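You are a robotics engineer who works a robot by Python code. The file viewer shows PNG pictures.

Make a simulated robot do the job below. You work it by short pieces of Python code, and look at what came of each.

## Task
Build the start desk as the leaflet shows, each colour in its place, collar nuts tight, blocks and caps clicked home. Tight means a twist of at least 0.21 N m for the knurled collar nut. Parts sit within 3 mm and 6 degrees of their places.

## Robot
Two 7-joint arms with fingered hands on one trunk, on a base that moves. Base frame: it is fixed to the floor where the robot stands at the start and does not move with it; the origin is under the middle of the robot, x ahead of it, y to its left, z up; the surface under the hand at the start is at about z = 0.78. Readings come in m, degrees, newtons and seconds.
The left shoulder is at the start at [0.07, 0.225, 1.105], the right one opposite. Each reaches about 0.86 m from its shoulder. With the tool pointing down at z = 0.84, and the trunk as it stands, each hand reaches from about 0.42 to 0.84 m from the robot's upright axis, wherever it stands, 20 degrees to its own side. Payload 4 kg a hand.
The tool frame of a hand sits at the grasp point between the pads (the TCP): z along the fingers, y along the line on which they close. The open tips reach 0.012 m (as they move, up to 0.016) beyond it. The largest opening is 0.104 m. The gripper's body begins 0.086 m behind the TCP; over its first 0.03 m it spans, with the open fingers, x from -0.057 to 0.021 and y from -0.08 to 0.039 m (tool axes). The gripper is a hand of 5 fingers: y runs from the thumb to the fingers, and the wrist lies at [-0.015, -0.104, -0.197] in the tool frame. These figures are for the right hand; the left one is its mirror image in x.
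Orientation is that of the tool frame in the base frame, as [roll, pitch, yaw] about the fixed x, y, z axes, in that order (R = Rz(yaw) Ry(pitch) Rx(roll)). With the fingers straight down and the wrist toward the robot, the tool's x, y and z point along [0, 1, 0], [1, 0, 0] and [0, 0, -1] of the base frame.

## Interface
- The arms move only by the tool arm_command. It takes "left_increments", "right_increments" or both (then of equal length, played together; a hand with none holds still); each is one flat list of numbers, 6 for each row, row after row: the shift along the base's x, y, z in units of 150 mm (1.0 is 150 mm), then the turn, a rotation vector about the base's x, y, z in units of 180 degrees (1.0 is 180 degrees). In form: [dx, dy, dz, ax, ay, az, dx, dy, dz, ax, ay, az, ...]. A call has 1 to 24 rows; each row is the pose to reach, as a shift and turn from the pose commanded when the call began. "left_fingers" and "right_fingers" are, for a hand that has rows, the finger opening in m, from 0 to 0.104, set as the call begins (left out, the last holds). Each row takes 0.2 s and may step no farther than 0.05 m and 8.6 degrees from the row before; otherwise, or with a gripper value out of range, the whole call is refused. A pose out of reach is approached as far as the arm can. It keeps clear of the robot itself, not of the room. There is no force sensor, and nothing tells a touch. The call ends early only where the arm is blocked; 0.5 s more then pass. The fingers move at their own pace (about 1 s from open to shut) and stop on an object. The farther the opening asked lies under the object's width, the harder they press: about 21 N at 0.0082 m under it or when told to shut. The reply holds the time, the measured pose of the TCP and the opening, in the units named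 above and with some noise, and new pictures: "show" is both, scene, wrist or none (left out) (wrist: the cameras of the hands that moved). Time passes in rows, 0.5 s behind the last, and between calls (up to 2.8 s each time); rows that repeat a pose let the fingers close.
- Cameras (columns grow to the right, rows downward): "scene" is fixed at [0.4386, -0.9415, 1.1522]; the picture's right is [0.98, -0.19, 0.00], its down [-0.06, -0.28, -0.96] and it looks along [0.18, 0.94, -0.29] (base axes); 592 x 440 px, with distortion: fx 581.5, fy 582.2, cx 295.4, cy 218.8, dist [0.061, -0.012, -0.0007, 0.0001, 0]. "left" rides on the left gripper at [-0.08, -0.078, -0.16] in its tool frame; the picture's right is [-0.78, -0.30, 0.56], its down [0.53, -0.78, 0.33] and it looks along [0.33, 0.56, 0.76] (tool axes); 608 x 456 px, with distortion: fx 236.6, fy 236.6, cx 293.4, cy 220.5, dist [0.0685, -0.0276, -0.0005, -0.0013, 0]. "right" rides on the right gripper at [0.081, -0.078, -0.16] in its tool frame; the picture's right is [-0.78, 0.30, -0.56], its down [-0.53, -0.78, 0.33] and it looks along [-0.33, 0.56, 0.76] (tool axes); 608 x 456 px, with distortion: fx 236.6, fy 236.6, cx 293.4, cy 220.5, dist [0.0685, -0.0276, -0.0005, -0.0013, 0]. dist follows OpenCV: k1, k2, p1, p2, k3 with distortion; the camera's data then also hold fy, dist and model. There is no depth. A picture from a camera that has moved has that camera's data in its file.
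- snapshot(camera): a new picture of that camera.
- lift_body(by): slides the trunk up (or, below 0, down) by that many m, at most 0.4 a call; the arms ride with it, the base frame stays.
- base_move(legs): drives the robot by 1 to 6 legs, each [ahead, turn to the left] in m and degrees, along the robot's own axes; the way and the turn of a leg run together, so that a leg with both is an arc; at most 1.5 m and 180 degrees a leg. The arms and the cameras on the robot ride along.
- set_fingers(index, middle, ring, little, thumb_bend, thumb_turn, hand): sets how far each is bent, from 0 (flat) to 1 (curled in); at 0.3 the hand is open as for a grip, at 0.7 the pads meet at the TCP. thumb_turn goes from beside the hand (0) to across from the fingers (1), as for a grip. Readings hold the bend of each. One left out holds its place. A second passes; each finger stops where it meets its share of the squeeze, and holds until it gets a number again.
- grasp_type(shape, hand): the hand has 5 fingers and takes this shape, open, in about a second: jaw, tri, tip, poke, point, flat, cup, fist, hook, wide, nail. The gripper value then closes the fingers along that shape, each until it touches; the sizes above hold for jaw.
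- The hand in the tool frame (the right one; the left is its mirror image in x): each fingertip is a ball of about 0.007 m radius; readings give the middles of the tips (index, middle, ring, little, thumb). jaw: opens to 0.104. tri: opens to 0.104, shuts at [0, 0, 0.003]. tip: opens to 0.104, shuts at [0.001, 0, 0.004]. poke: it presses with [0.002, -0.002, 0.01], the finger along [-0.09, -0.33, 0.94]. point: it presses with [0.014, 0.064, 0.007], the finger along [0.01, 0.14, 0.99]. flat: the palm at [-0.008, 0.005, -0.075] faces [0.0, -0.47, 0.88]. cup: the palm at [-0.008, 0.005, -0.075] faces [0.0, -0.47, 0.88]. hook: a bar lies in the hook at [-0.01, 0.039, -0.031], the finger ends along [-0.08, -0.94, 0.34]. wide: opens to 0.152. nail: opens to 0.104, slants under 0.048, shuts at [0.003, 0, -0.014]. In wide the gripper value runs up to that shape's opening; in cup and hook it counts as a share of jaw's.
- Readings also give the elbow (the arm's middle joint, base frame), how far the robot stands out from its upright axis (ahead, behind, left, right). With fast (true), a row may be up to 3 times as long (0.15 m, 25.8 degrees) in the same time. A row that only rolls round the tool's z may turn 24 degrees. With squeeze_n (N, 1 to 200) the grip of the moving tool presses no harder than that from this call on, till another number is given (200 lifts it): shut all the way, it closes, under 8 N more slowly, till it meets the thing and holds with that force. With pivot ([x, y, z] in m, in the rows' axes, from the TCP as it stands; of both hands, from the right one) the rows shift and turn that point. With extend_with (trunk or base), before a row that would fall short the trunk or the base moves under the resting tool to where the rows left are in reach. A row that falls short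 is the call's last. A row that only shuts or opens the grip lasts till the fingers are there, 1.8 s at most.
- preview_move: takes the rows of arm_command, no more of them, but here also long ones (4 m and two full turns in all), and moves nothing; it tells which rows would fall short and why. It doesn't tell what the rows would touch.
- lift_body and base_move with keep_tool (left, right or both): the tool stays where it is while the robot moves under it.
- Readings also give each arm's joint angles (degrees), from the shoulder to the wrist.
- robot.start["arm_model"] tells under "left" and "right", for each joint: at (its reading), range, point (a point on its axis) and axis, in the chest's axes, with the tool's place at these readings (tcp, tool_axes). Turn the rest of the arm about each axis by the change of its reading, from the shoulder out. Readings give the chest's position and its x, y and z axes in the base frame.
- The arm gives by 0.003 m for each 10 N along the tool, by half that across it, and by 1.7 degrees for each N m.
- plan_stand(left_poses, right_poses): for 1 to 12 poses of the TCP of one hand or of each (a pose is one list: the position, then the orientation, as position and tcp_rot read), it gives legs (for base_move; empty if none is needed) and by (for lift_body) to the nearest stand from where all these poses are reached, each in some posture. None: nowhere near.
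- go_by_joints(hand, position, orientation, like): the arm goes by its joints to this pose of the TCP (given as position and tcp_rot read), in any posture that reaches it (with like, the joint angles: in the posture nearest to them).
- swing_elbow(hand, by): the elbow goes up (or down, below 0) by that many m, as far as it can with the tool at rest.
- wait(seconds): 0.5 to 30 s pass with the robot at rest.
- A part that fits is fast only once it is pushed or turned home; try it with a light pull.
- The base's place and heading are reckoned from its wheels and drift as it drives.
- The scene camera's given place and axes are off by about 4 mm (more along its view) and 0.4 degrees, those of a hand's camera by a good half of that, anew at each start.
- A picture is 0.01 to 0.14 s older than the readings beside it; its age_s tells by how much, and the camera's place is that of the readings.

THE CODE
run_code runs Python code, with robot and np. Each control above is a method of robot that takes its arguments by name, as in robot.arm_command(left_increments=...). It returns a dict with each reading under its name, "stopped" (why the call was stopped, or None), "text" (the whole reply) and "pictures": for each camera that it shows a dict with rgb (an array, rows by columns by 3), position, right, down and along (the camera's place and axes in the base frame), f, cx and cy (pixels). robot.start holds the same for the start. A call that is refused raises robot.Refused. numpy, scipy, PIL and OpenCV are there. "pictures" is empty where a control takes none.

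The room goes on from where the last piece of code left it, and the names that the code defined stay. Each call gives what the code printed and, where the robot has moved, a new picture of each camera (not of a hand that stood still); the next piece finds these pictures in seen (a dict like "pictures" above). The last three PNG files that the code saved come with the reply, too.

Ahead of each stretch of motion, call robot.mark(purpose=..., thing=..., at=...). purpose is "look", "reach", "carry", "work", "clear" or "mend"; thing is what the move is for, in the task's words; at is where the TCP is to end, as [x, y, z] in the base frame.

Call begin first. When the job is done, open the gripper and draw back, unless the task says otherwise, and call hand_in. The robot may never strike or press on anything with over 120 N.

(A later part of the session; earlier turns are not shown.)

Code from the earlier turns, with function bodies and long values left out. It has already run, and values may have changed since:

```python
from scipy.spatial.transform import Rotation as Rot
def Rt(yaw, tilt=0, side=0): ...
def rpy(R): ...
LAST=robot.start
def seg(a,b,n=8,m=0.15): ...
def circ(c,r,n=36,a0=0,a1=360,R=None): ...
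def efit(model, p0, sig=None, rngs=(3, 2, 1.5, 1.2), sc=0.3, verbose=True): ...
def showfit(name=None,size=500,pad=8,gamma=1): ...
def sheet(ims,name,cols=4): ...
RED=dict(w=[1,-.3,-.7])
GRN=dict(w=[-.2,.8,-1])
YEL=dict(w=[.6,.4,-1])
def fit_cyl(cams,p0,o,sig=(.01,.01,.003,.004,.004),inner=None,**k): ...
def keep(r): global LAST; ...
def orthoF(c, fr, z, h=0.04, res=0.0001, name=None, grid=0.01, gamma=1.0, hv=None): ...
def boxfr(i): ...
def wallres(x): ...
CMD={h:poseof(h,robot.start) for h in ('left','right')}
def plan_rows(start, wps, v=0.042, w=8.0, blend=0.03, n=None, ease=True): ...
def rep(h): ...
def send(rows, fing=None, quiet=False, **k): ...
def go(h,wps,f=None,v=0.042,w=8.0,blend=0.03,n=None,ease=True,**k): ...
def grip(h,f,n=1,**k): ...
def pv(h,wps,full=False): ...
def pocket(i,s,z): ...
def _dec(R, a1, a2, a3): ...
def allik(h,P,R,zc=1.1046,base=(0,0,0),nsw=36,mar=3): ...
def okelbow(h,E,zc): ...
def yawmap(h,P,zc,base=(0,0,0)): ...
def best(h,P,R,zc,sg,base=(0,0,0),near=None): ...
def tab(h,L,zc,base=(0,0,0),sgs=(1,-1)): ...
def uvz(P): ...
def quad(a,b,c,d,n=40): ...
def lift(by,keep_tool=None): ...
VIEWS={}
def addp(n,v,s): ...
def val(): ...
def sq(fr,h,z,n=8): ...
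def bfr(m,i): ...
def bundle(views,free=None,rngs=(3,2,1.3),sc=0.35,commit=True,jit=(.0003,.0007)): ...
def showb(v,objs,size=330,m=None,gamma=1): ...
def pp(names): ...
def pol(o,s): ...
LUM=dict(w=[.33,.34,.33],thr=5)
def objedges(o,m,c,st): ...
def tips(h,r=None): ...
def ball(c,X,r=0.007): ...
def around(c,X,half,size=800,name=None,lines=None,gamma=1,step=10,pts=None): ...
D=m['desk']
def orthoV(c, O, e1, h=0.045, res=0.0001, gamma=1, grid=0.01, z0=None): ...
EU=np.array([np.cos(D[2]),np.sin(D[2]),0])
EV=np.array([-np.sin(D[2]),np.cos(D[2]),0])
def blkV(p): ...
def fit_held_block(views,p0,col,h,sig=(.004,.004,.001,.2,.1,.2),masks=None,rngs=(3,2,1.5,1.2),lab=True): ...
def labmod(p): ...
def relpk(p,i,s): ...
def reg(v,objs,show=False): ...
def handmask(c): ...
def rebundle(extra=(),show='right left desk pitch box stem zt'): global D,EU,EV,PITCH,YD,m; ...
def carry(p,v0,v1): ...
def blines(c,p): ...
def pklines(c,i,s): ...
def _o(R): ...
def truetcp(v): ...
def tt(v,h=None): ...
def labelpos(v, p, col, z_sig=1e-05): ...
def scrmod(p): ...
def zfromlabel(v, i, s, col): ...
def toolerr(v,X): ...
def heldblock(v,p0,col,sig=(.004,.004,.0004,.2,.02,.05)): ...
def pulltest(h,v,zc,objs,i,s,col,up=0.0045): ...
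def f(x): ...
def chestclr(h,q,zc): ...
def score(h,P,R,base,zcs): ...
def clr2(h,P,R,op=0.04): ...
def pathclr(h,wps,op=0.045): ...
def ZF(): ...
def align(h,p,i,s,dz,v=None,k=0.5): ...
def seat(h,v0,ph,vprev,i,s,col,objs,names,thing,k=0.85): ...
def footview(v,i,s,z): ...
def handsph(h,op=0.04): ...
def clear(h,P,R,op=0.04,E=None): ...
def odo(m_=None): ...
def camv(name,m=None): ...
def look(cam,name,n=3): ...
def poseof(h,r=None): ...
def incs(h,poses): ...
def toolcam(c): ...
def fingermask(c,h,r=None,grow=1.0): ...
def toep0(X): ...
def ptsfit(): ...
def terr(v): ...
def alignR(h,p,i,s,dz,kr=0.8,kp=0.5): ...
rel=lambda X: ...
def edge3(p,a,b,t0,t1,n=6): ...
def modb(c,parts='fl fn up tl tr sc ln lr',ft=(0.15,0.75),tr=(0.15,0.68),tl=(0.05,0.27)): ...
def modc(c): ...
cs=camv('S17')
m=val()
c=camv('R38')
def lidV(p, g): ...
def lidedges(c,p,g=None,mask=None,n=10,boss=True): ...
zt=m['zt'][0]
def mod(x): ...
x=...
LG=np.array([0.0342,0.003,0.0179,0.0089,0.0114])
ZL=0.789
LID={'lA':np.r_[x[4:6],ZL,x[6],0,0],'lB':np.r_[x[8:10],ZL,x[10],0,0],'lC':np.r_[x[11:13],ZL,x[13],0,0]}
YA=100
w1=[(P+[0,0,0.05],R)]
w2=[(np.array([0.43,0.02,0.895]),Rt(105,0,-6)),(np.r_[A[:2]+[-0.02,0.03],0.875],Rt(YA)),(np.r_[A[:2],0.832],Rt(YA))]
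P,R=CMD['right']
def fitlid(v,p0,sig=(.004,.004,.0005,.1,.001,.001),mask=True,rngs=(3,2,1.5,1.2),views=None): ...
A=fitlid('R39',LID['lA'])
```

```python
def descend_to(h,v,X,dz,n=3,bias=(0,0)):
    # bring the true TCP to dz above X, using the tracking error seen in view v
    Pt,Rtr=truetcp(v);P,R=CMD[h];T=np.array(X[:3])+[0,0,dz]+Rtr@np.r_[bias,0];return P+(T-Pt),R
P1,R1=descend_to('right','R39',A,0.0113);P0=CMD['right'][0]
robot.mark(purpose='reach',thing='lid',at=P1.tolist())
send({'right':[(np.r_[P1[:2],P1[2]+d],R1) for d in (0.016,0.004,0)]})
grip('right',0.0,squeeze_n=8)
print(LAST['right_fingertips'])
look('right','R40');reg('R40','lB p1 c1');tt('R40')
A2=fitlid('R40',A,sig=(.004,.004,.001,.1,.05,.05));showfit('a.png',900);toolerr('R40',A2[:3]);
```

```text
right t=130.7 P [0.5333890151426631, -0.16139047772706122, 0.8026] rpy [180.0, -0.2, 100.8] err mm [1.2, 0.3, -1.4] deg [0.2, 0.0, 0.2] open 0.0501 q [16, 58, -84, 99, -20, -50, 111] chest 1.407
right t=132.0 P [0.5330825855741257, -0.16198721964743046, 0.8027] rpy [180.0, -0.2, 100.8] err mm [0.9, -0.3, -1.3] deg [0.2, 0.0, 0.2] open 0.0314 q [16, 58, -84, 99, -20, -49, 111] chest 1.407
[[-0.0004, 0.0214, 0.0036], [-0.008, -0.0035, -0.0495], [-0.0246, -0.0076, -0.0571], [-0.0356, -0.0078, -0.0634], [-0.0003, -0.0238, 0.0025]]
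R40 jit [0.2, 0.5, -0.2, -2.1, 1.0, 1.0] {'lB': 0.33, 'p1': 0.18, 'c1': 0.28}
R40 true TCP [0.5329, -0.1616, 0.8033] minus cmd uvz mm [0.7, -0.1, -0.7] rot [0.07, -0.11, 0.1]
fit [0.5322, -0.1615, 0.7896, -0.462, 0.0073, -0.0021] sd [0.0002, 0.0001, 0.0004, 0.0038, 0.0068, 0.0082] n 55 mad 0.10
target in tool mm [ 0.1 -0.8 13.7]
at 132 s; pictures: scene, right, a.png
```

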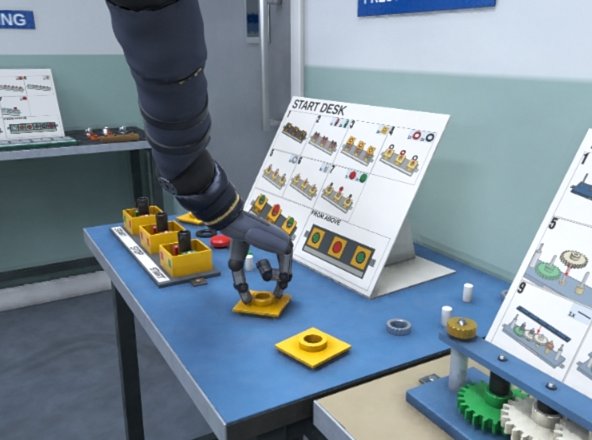

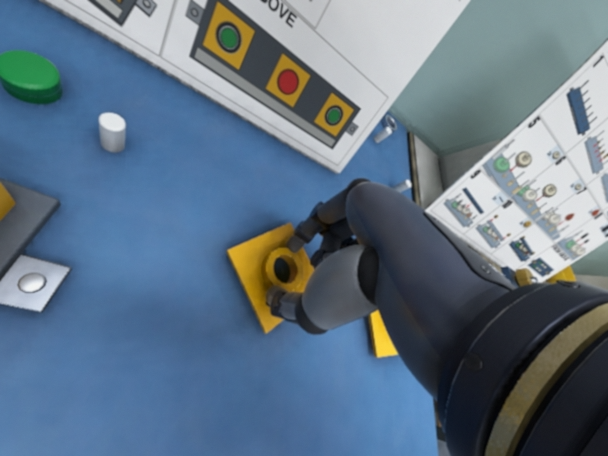

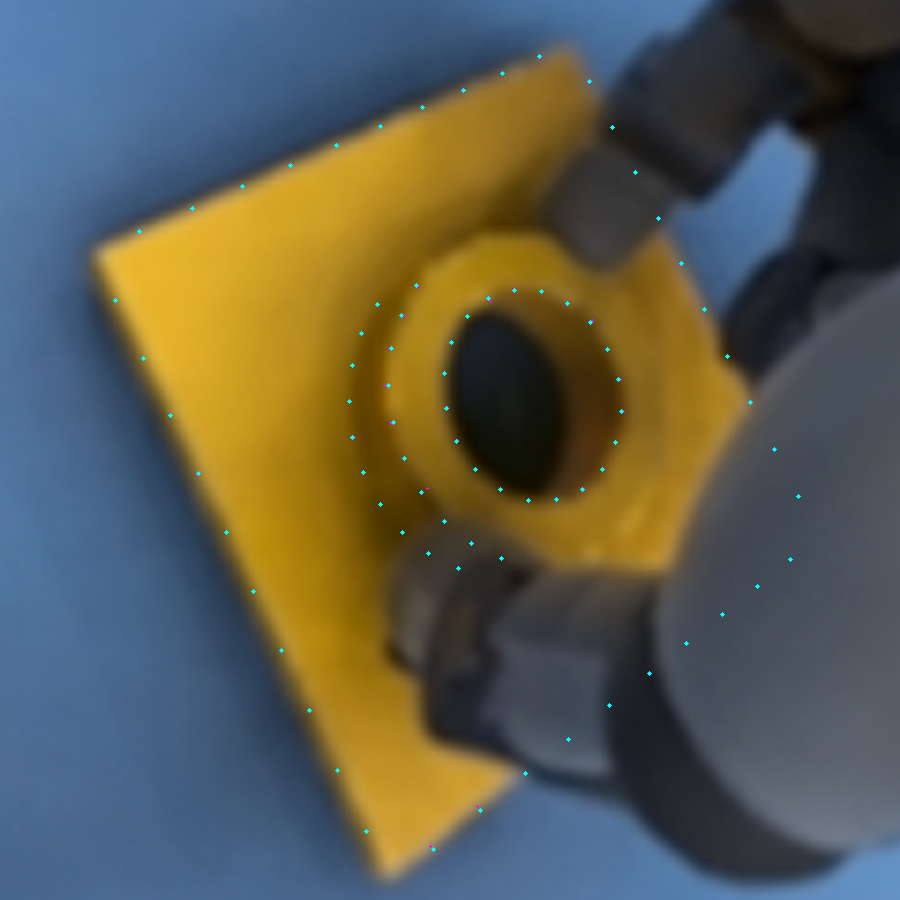

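```python
P,R=CMD['right']
robot.mark(purpose='reach',thing='lid',at=(P-[0,0,0.0035]).tolist())
send({'right':[(P-[0,0,d],R) for d in (0.0015,0.004)]},squeeze_n=1.5)
print(LAST['right_fingertips'])
look('right','R41');reg('R41','lB p1 c1');tt('R41')
A2=fitlid('R41',A2,sig=(.004,.004,.001,.1,.05,.05));toolerr('R41',A2[:3]);
```

```text
right t=132.9 P [0.5338782414679514, -0.16239579240548035, 0.8018] rpy [179.9, -0.2, 100.8] err mm [1.7, -0.7, 1.8] deg [0.2, -0.1, 0.2] open 0.0315 q [16, 57, -83, 99, -20, -49, 111] chest 1.408
[[-0.0004, 0.0214, 0.0036], [-0.0077, -0.0028, -0.0541], [-0.0252, -0.0063, -0.0616], [-0.0361, -0.0067, -0.0667], [0.0003, -0.0255, 0.0027]]
R41 jit [-0.5, 0.6, -0.1, -1.0, -1.1, -1.3] {'lB': 0.04, 'p1': 0.17, 'c1': 0.4}
R41 true TCP [0.5332, -0.1606, 0.8023] minus cmd uvz mm [1.3, 0.7, 2.3] rot [0.28, -0.09, 0.02]
fit [0.5312, -0.1612, 0.7901, -0.4718, 0.0163, -0.0083] sd [0.0003, 0.0001, 0.0004, 0.0038, 0.0069, 0.008] n 56 mad 0.15
target in tool mm [-0.2 -2.1 12.2]
at 133 s; pictures: scene
```

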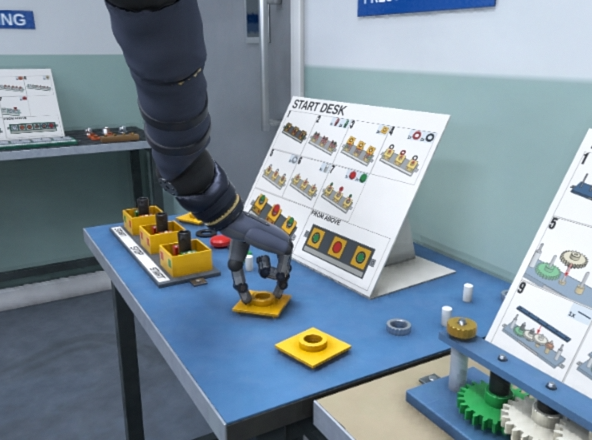

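```python
def toplace(h,v,p,X,ang=None,lev=1.0):
    # command pose that brings the held thing p (seen in v) to X, level, at angle ang; no tracking error included
    Pt,Rtr=truetcp(v);Rb=Rot.from_euler('ZYX',p[3:6]).as_matrix()
    Rd=Rot.from_euler('ZYX',[p[3] if ang is None else ang,p[4]*(1-lev),p[5]*(1-lev)]).as_matrix()@Rb.T
    return np.array(X)-Rd@(p[:3]-Pt),Rd@Rtr
def nudge(h,p,X,ang=None,lev=1.0):
    # the same from the present command, keeping the present tracking error
    P,R=CMD[h];Rb=Rot.from_euler('ZYX',p[3:6]).as_matrix()
    Rd=Rot.from_euler('ZYX',[p[3] if ang is None else ang,p[4]*(1-lev),p[5]*(1-lev)]).as_matrix()@Rb.T
    return np.array(X)-Rd@(p[:3]-P),Rd@R
def relst(p,i,tag=''):
    k=pocket(i,0,0);d=p[:3]-k
    print(tag,'u %.1f v %.1f z %.4f'%(d@EU*1e3,d@EV*1e3,p[2]),'yaw %.1f pitch %.1f roll %.1f'%((np.degrees(p[3]-D[2])+45)%90-45,np.degrees(p[4]),np.degrees(p[5])) if len(p)>3 else '')
P,R=CMD['right'];A2[4:]=0
Ph,Rh=toplace('right','R41',A2,pocket(1,0,0.863),D[2],0);Rh=Rt(rpy(Rh)[2])
print(Ph,rpy(Rh))
robot.mark(purpose='carry',thing='lid',at=Ph.tolist())
rows=[(P+[0,0,0.002],R),(P+[0,0,0.004],R),(P+[0,0,0.012],R)]
rows+=plan_rows(rows[-1],[(P+[-0.005,0.01,0.07],R),(np.r_[Ph[:2]*0.55+P[:2]*0.45,0.905],Rt(124)),(Ph+[0.004,-0.012,0.022],Rh),(Ph,Rh)],v=0.036)
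send({'right':rows},{'right':0.0},squeeze_n=8)
print(LAST['right_fingertips'])
look('right','R42');reg('R42','B0 w1 w2 lC c2 c1');tt('R42');look('scene','S18')
pn=carry(A2,'R41','R42');relst(pn,1,'pred')
A3=fitlid('R42',pn,sig=(.004,.004,.002,.1,.1,.1),views=['R42','S18'],rngs=(2,1.5,1.2));relst(A3,1,'fit');showfit('a.png',900);toolerr('R42',A3[:3]);
```

```text
[0.38465439 0.123764   0.87518048] [180.           0.         145.79445926]
right t=136.4 P [0.3866696041737367, 0.1261025907892619, 0.8757] rpy [179.8, -0.1, 146.4] err mm [2.0, 2.3, 0.5] deg [0.2, -0.0, -0.0] open 0.0297 q [30, 28, -96, 108, -7, -62, 69] chest 1.409
[[-0.0004, 0.0214, 0.0036], [-0.0086, -0.0016, -0.0589], [-0.0255, -0.0044, -0.0653], [-0.0366, -0.0051, -0.07], [-0.0003, -0.0235, 0.0034]]
R42 jit [-0.5, 0.1, -0.0, -0.5, -0.9, -1.1] {'B0': 0.2, 'w1': 0.19, 'w2': 0.11, 'lC': 0.06, 'c2': None, 'c1': 0.17}
R42 true TCP [0.3857, 0.1262, 0.8752] minus cmd uvz mm [1.8, 2.0, 0.0] rot [0.05, 0.06, 0.0]
pred u 1.8 v 2.0 z 0.8630 yaw 0.0 pitch -0.0 roll -0.2
fit [0.3851, 0.1251, 0.861, 0.3036, -0.0323, 0.0174] sd [0.0001, 0.0001, 0.0001, 0.0034, 0.0043, 0.0053] n 108 mad 0.31
fit u 2.4 v 2.6 z 0.8610 yaw -1.3 pitch -1.9 roll 1.0
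target in tool mm [-0.2 -1.2 14.1]
at 136 s; pictures: scene, right, a.png
```

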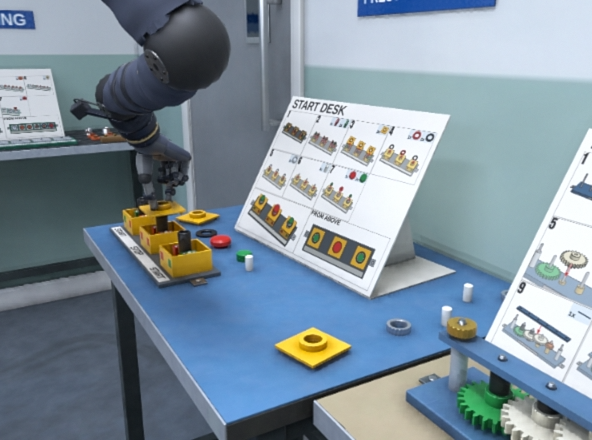

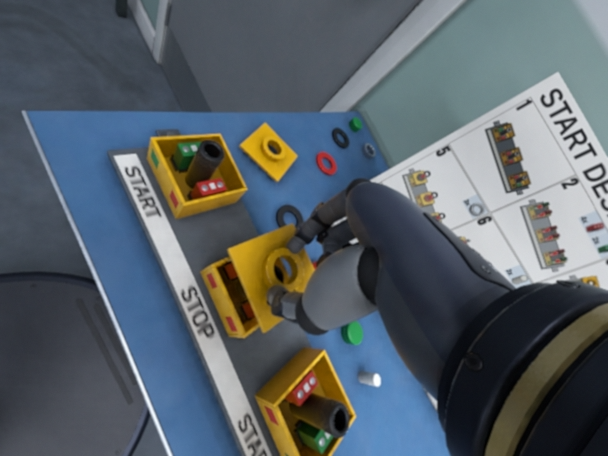

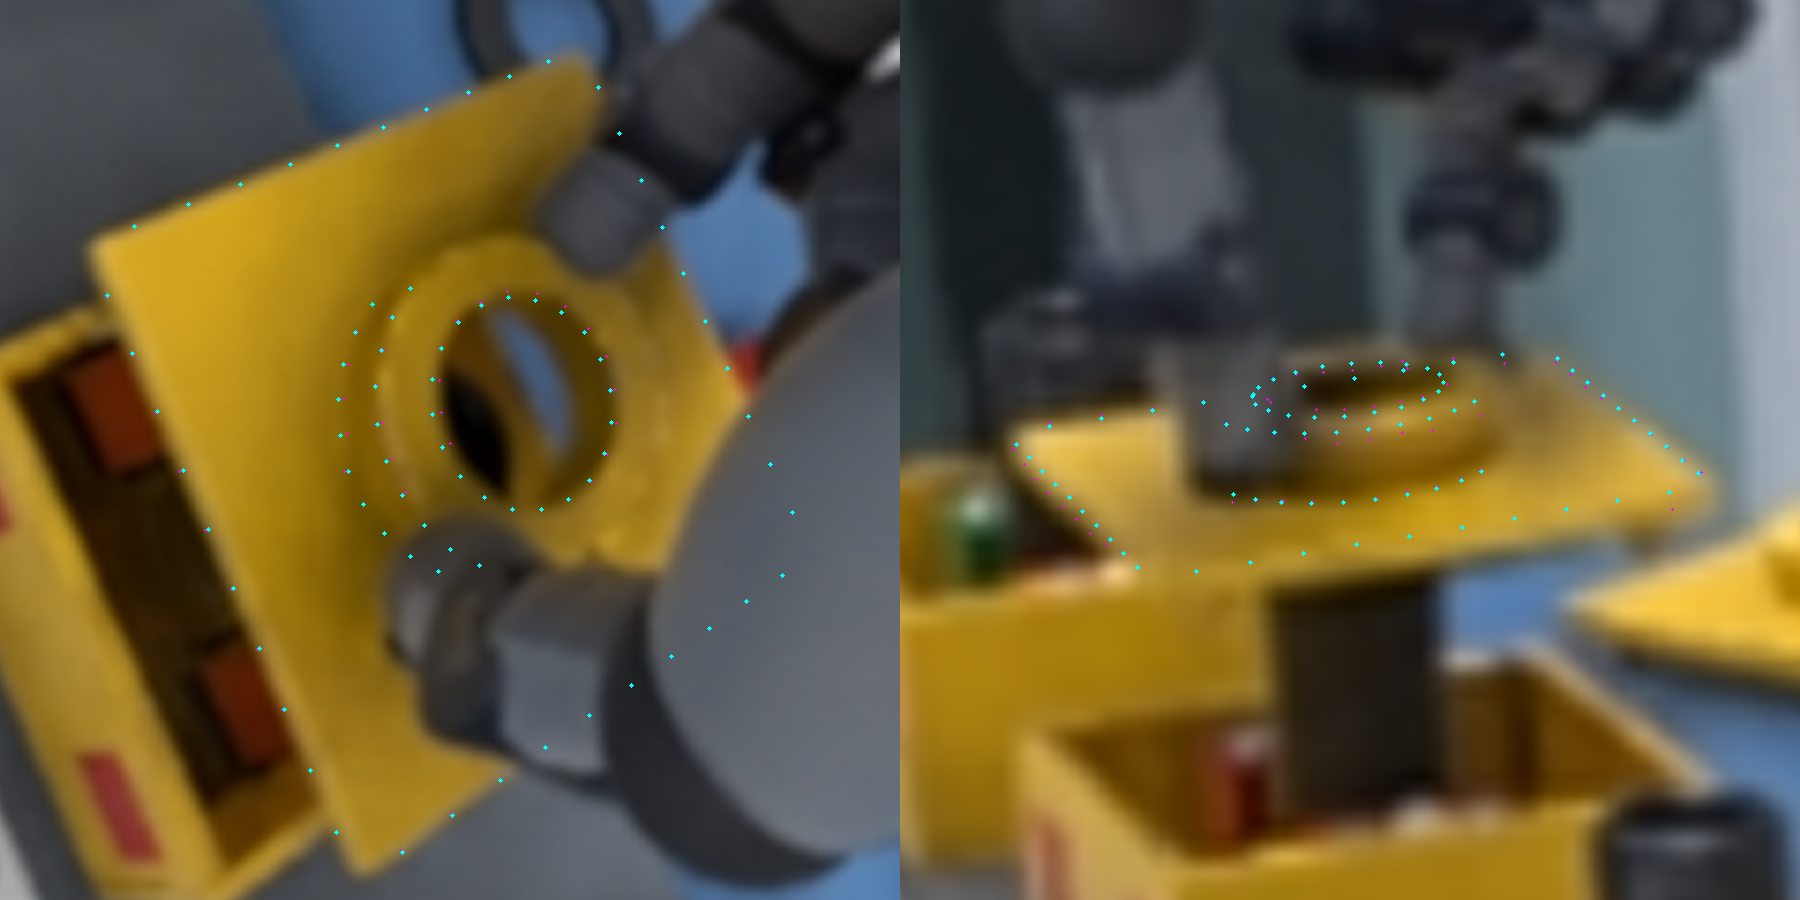

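```python
def lidedges(c,p,g=None,mask=None,n=12,boss=True,low=False):
    g=LG if g is None else g
    O,R=lidV(p,g);e=R.T@(c['position']-O);out=[]
    C=[np.array([x*g[0],y*g[0],0]) for x,y in ((1,1),(-1,1),(-1,-1),(1,-1))];N=[(0,1),(-1,0),(0,-1),(1,0)]
    W=lambda v:O+R@v;mk={} if mask is None else dict(mask=mask);dz=np.array([0,0,-g[1]])
    for k in range(4):
        A,B=C[k],C[(k+1)%4];face=e[:2]@N[k]>g[0]
        if face and (low or lidedges.low): out.append((c,seg(W(A+dz),W(B+dz),n,.06),dict(w=[.6,.4,-.6],sign=1,thr=6,**mk)))
        elif face: out.append((c,seg(W(A),W(B),n,.06),dict(w=[.5,.5,0],sign=1,thr=6,**mk)))
        else: out.append((c,seg(W(A),W(B),n,.06),dict(w=[.5,.5,-1],sign=1,thr=8,**mk)))
    if boss:
        az=np.degrees(np.arctan2(e[1],e[0]))
        out.append((c,circ(W([0,0,g[3]]),g[4],24,R=R),dict(w=[.5,.5,0],sign=-1,thr=8,**mk)))
        out.append((c,circ(W([0,0,g[3]]),g[2],10,az-55,az+55,R=R),dict(w=[.5,.5,0],sign=1,thr=6,**mk)))
        out.append((c,circ(W([0,0,0]),g[2],10,az-55,az+55,R=R),dict(w=[.5,.5,0],sign=-1,thr=4,**mk)))
    return out
ims=[]
for low in (False,True):
    lidedges.low=low
    A3=fitlid('R42',pn,sig=(.004,.004,.002,.1,.1,.1),rngs=(3,2,1.5,1.2));relst(A3,1,'fit');ims.append(showfit(None,900));toolerr('R42',A3[:3]);
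sheet(ims,'a.png',2)
```

```text
fit [0.3838, 0.1246, 0.8638, 0.2973, -0.0209, -0.0179] sd [0.0003, 0.0001, 0.0005, 0.0036, 0.0078, 0.0083] n 58 mad 0.25
fit u 1.0 v 2.5 z 0.8638 yaw -1.7 pitch -1.2 roll -1.0
target in tool mm [ 0.7 -2.4 11.4]
fit [0.3861, 0.1256, 0.8606, 0.2966, -0.0254, -0.0108] sd [0.0002, 0.0001, 0.0003, 0.0036, 0.0074, 0.0076] n 62 mad 0.16
fit u 3.6 v 2.7 z 0.8606 yaw -1.7 pitch -1.5 roll -0.6
target in tool mm [-0.8 -0.3 14.6]
at 136 s; pictures: a.png
```

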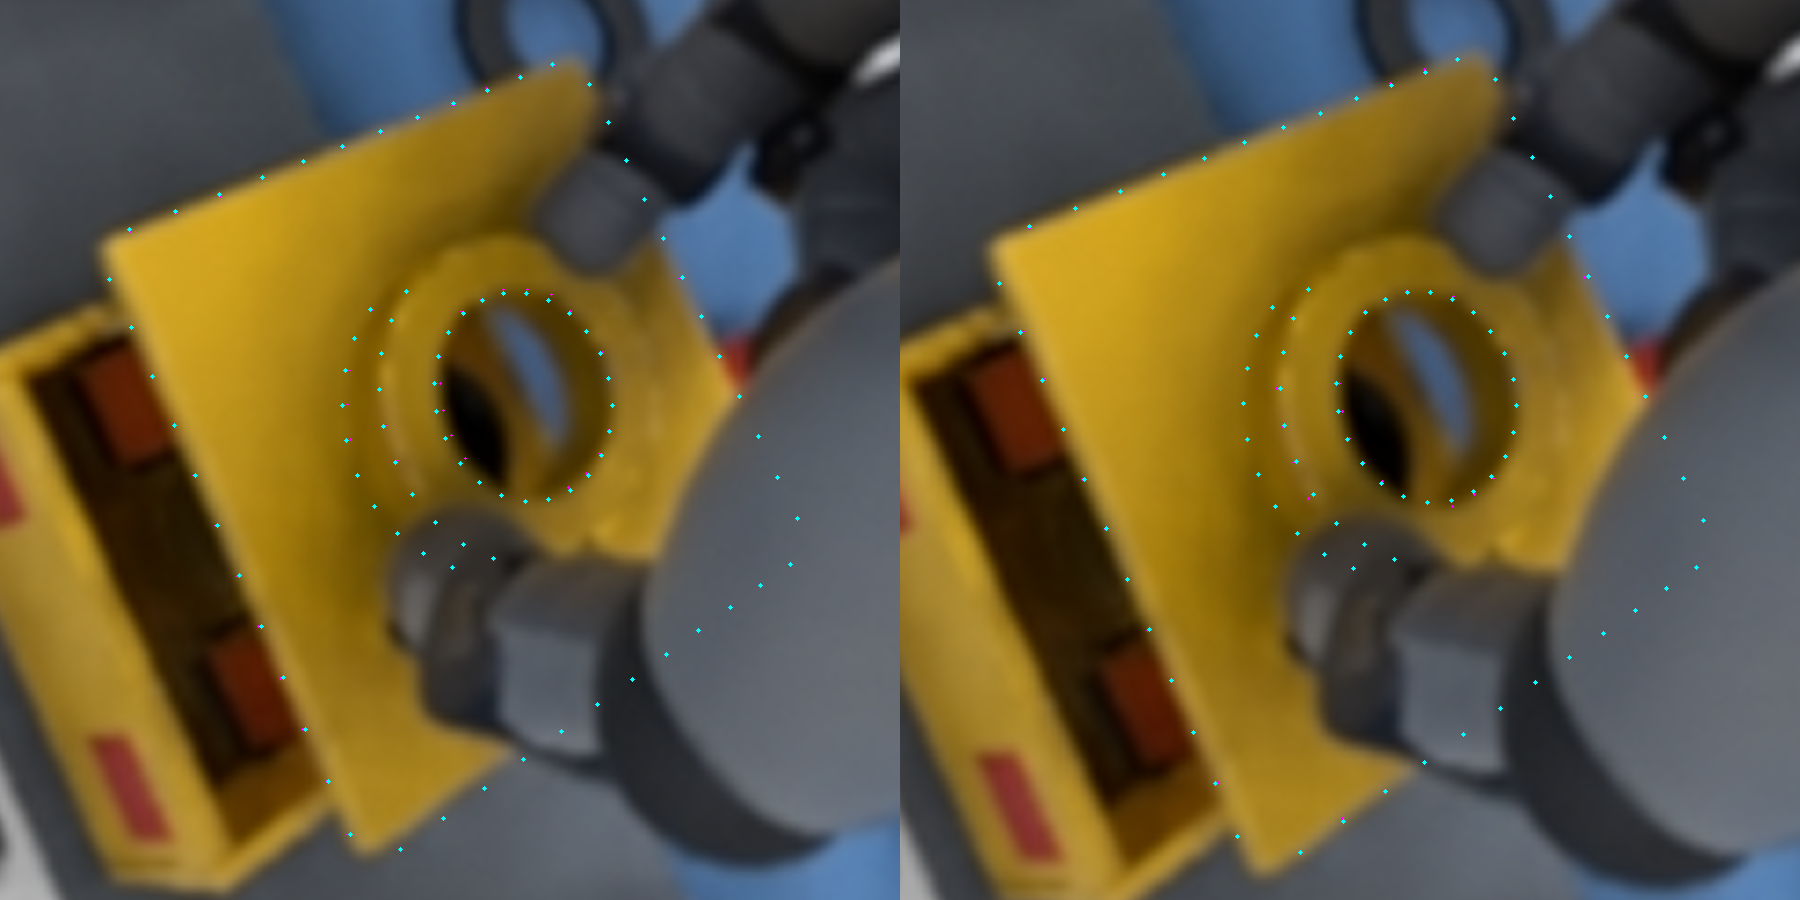

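```python
lidedges.low=True
def fitlid2(v,s,p0,sig=(.004,.004,.002,.1,.1,.1),rngs=(2,1.5,1.2)):
    c=camv(v);mk=handmask(VIEWS[v]);cs=camv(s);ms=fingermask(cs,c['cam'],r=VIEWS[v]['read'],grow=1.4)
    return efit(lambda p:lidedges(c,p,mask=mk)+lidedges(cs,p,mask=ms,boss=False),p0,sig,rngs=rngs)
A3=fitlid2('R42','S18',A3);relst(A3,1,'fit');showfit('a.png',900);toolerr('R42',A3[:3]);
```

```text
fit [0.3864, 0.1257, 0.86, 0.2996, -0.0211, -0.0036] sd [0.0001, 0.0001, 0.0002, 0.003, 0.0038, 0.0048] n 98 mad 0.12
fit u 3.8 v 2.7 z 0.8600 yaw -1.6 pitch -1.2 roll -0.2
target in tool mm [-0.9 -0.1 15.2]
at 136 s; pictures: a.png
```

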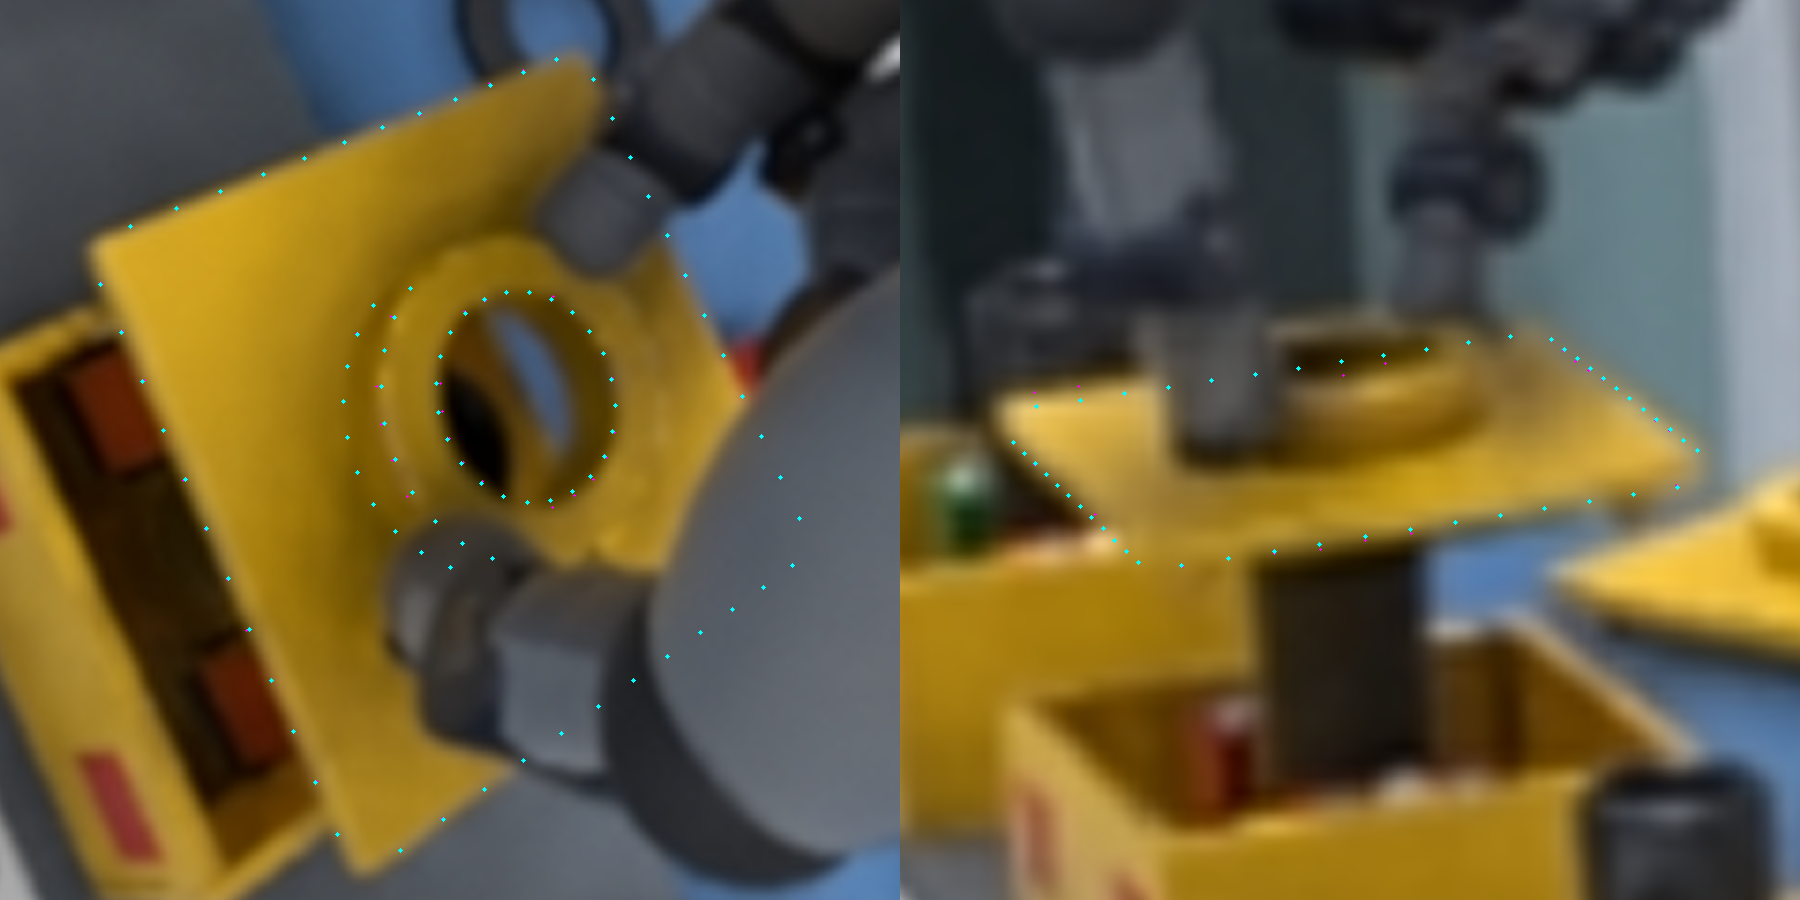

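```python
for v in ('R39','R40','R41'):
    q=fitlid(v,A2,sig=(.004,.004,.003,.1,.05,.05));toolerr(v,q[:3])
P,R=nudge('right',A3,pocket(1,0,0.8572),D[2],0.7)
robot.mark(purpose='carry',thing='lid',at=P.tolist())
go('right',[(P,R)],n=2)
look('right','R43');reg('R43','B0 B2 w2 lC c1 p1');tt('R43');look('scene','S19')
pn=carry(A3,'R42','R43');relst(pn,1,'pred')
A4=fitlid2('R43','S19',pn);relst(A4,1,'fit');showfit('a.png',900);toolerr('R43',A4[:3]);
```

```text
fit [0.5339, -0.1619, 0.7885, -0.4459, 0.0067, 0.0057] sd [0.0002, 0.0001, 0.0004, 0.0039, 0.0045, 0.0073] n 78 mad 0.17
target in tool mm [-1.3 -1.2 40.3]
fit [0.5335, -0.1622, 0.7878, -0.4609, 0.0162, 0.0011] sd [0.0002, 0.0001, 0.0003, 0.0035, 0.0055, 0.0072] n 66 mad 0.28
target in tool mm [-0.7  0.4 15.5]
fit [0.5327, -0.1618, 0.788, -0.4705, 0.0175, 0.0036] sd [0.0002, 0.0001, 0.0004, 0.0035, 0.0063, 0.0081] n 64 mad 0.29
target in tool mm [-1.2 -0.8 14.3]
right t=137.1 P [0.38312467801198385, 0.12194044008226919, 0.8703] rpy [-179.5, -0.7, 147.7] err mm [0.9, 1.9, -2.1] deg [0.1, 0.0, -0.3] open 0.0297 q [30, 28, -96, 108, -6, -60, 68] chest 1.409
R43 jit [0.3, -0.1, 0.3, -0.6, 1.9, -0.2] {'B0': 0.19, 'B2': 0.2, 'w2': 0.19, 'lC': 0.07, 'c1': 0.15, 'p1': 0.15}
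R43 true TCP [0.3836, 0.1221, 0.8719] minus cmd uvz mm [2.0, 1.5, -0.4] rot [0.05, 0.02, -0.28]
pred u 0.3 v -0.5 z 0.8568 yaw -0.3 pitch -0.4 roll -0.1
fit [0.3837, 0.1214, 0.8575, 0.3249, -0.0074, 0.0102] sd [0.0001, 0.0001, 0.0002, 0.0033, 0.0041, 0.0051] n 93 mad 0.18
fit u -0.1 v -0.5 z 0.8575 yaw -0.1 pitch -0.4 roll 0.6
target in tool mm [-0.6 -0.4 14.4]
at 137 s; pictures: scene, right, a.png
```

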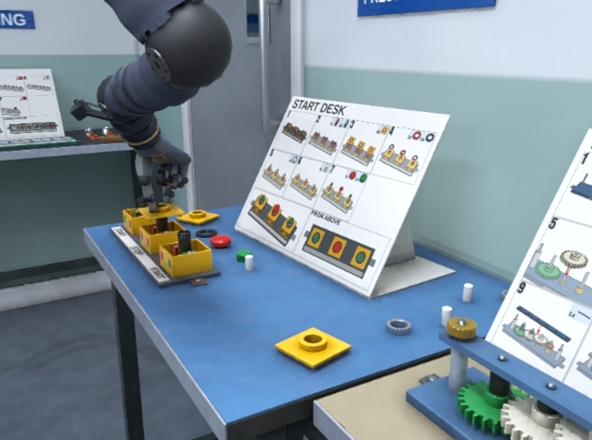

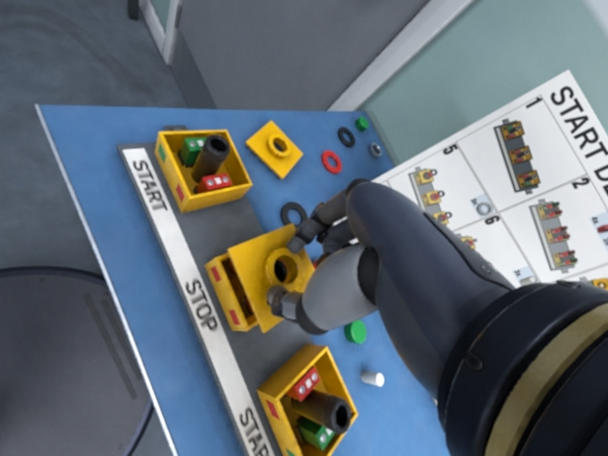

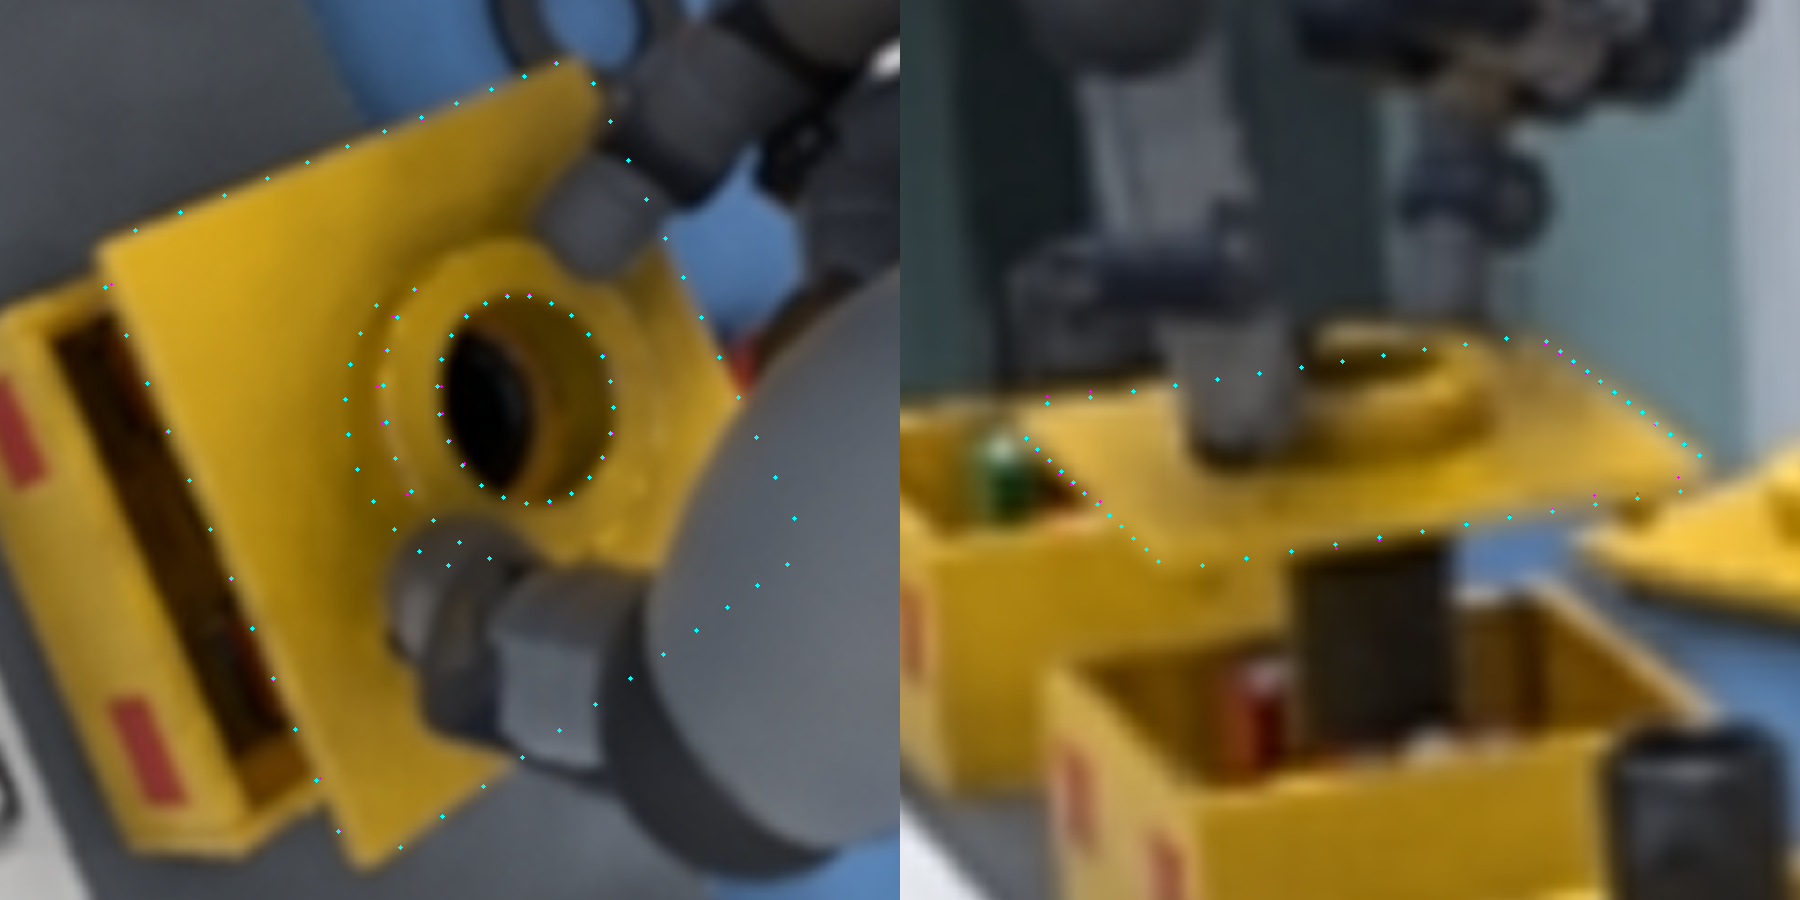

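```python
P,R=nudge('right',A4,pocket(1,0,A4[2]),D[2],0.5)
zf=P[2]-(A4[2]-0.8262)
robot.mark(purpose='carry',thing='lid',at=[P[0],P[1],zf])
send({'right':[(P-[0,0,d],R) for d in (0.002,0.0075)]})
look('right','R44');reg('R44','B0 B2 w2 lC c1 p1');tt('R44')
pn=carry(A4,'R43','R44');relst(pn,1,'pred');q=fitlid('R44',pn,sig=(.004,.004,.002,.1,.1,.1),rngs=(2,1.5,1.2));relst(q,1,'fit')
if q[2]<0.8525 and terr('R44')[2]<0.002:
    P,R=nudge('right',(pn+q)/2,pocket(1,0,pn[2]),D[2],0.)
    send({'right':[(np.r_[P[:2],zf+d],R) for d in (0.015,0.007,0.003,0)]})
    look('right','R45');reg('R45','B0 B2 w2 lC c1 p1');tt('R45');look('scene','S20')
    pn=carry(A4,'R43','R45');relst(pn,1,'pred');q=fitlid2('R45','S20',pn);relst(q,1,'fit')
showfit('a.png',900);
```

```text
right t=138.0 P [0.38142477614813775, 0.12195870626120224, 0.8638] rpy [-178.9, -0.6, 148.3] err mm [-0.7, 1.3, -1.1] deg [-0.1, 0.1, 0.2] open 0.0297 q [30, 28, -96, 107, -6, -59, 67] chest 1.409
R44 jit [-0.5, 0.6, 0.3, -0.1, -1.1, 0.5] {'B0': 0.17, 'B2': 0.18, 'w2': 0.16, 'lC': 0.08, 'c1': 0.14, 'p1': 0.23}
R44 true TCP [0.3821, 0.1221, 0.8647] minus cmd uvz mm [0.4, 1.4, -0.2] rot [-0.13, 0.1, 0.18]
pred u -1.6 v -0.2 z 0.8503 yaw 0.5 pitch -0.1 roll 0.2
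fit [0.3829, 0.1211, 0.8499, 0.3349, -0.0329, -0.0343] sd [0.0002, 0.0001, 0.0003, 0.0035, 0.0071, 0.0081] n 61 mad 0.14
fit u -1.0 v -0.6 z 0.8499 yaw 0.4 pitch -1.9 roll -2.0
right t=139.2 P [0.3834214372504979, 0.12163723395707288, 0.8402] rpy [-178.9, -0.7, 147.7] err mm [0.2, 0.2, -0.8] deg [-0.1, 0.2, 0.0] open 0.0301 q [28, 27, -96, 102, -8, -56, 68] chest 1.409
R45 jit [0.7, 0.6, -1.6, -0.2, 0.2, -1.6] {'B0': 0.18, 'B2': 0.23, 'w2': 0.21, 'lC': 0.12, 'c1': 0.13, 'p1': 0.42}
R45 true TCP [0.3848, 0.1226, 0.8422] minus cmd uvz mm [1.9, 0.6, 1.1] rot [-0.11, 0.07, 0.1]
pred u 1.1 v -0.6 z 0.8278 yaw -0.1 pitch -0.1 roll 0.2
fit [0.3855, 0.1223, 0.8266, 0.3249, 0.0241, -0.019] sd [0.0002, 0.0001, 0.0003, 0.0037, 0.0055, 0.0062] n 69 mad 0.24
fit u 1.9 v -0.3 z 0.8266 yaw -0.1 pitch 1.4 roll -1.1
at 139 s; pictures: scene, right, a.png
```

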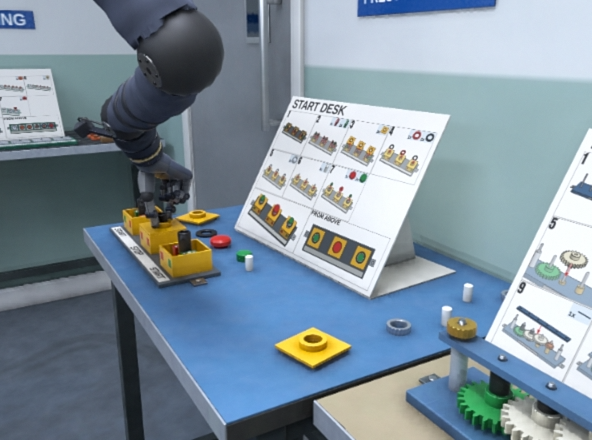

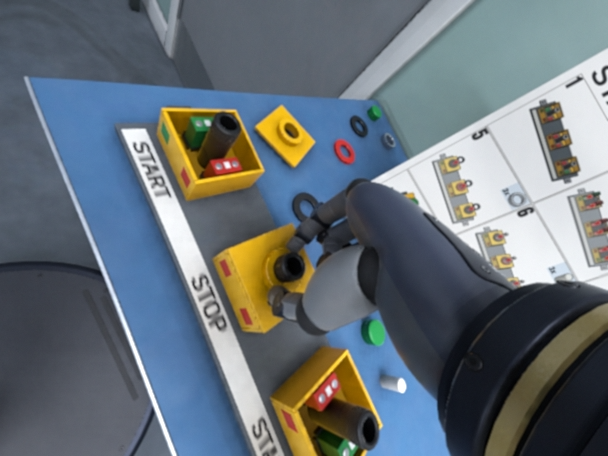

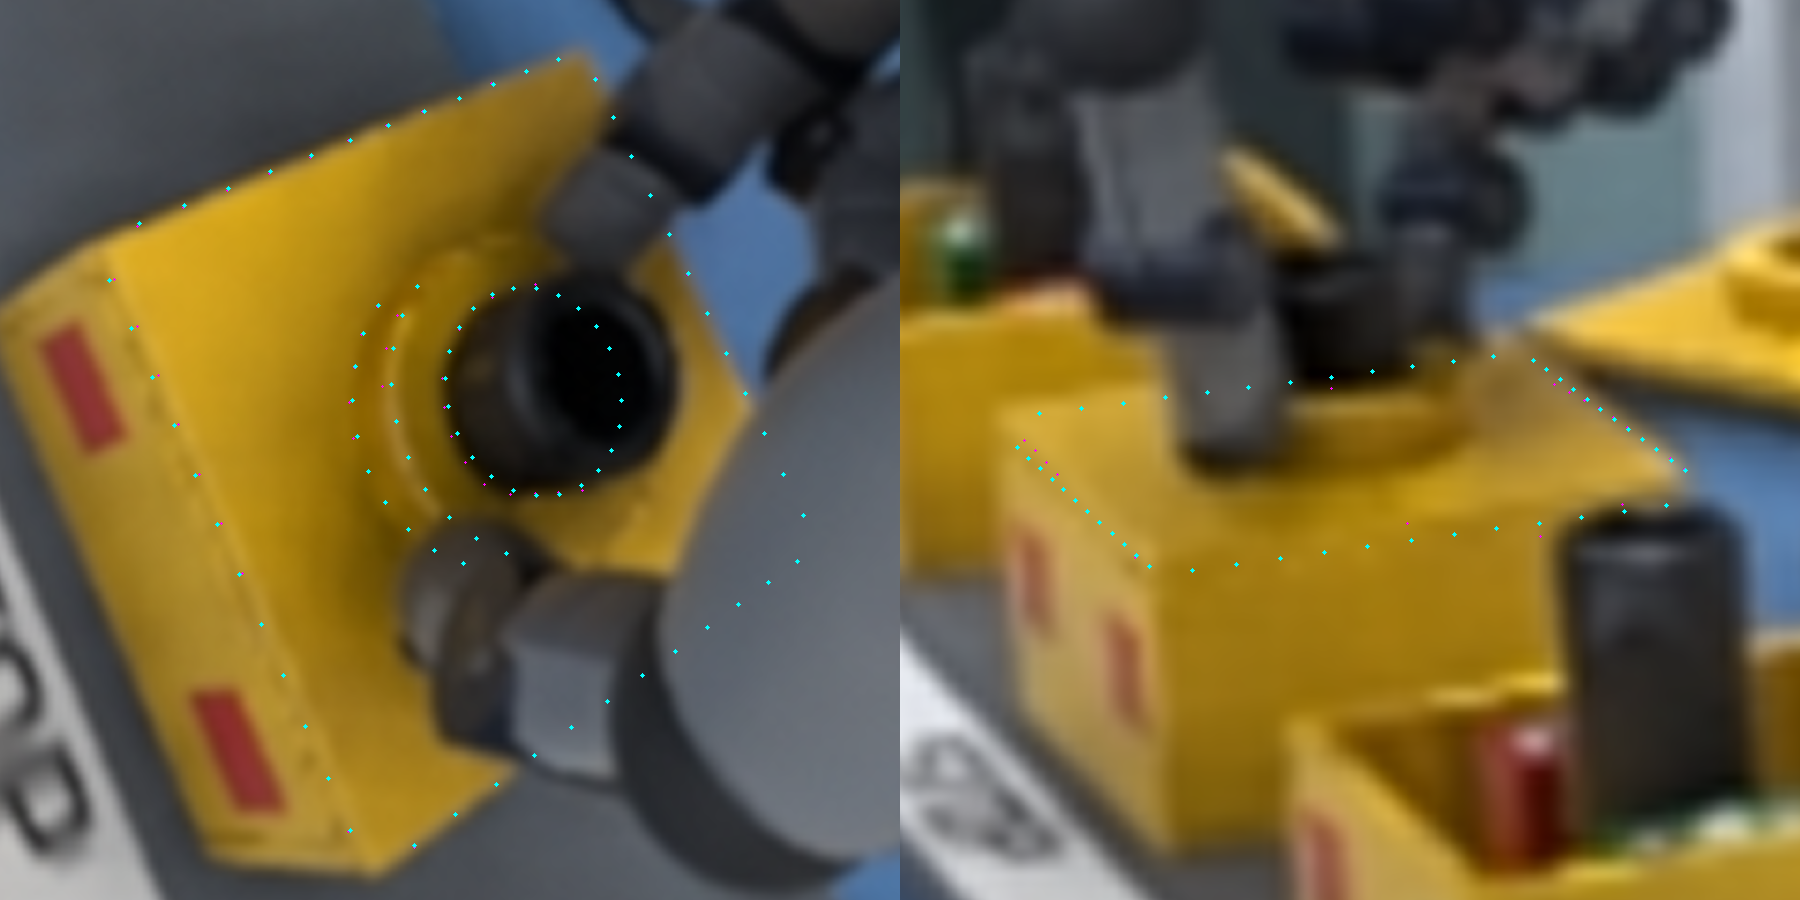

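```python
P,R=CMD['right'];B=LID['lB'].copy();B[2]=0.788;YB=126
w=[(P+[0,0,0.045],R),(np.array([0.45,0.0,0.90]),Rt(138)),(np.r_[B[:2]+[-0.02,0.04],0.87],Rt(YB)),(np.r_[B[:2],0.826],Rt(YB))]
pathclr('right',w,0.052)
robot.mark(purpose='reach',thing='lid',at=[B[0],B[1],0.80])
rows=[(P+[0,0,0.001],R),(P+[0,0,0.012],R)];rows+=plan_rows(rows[-1],w,ease=True)
send({'right':rows},{'right':0.052})
look('right','R46');reg('R46','lB n1 p2 B2 p1');tt('R46')
lidedges.low=False
B=fitlid('R46',B);showfit('a.png',900);toolerr('R46',B[:3]);
```

```text
min clearance {'leaf': (0.14, 2), 'belt': (0.195, 7), 'wall': (0.353, 2)}
right t=142.9 P [0.5753230665075076, -0.2980489400926629, 0.8236] rpy [-179.9, -0.3, 126.7] err mm [-1.6, 1.8, -2.4] deg [0.2, 0.3, 0.1] open 0.0517 q [-1, 72, -60, 86, -77, -7, 146] chest 1.408
R46 jit [-0.1, 0.2, -0.4, -0.1, -0.9, 0.2] {'lB': 0.05, 'n1': 0.49, 'p2': None, 'B2': None, 'p1': 0.13}
R46 true TCP [0.5739, -0.2972, 0.8236] minus cmd uvz mm [-2.0, 3.5, -2.4] rot [0.18, 0.3, 0.05]
fit [0.5764, -0.3005, 0.7893, 0.5725, 0.0001, -0.0] sd [0.0002, 0.0001, 0.0003, 0.0031, 0.001, 0.001] n 70 mad 0.13
target in tool mm [-4.4  0.1 34.3]
at 143 s; pictures: scene, right, a.png
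```

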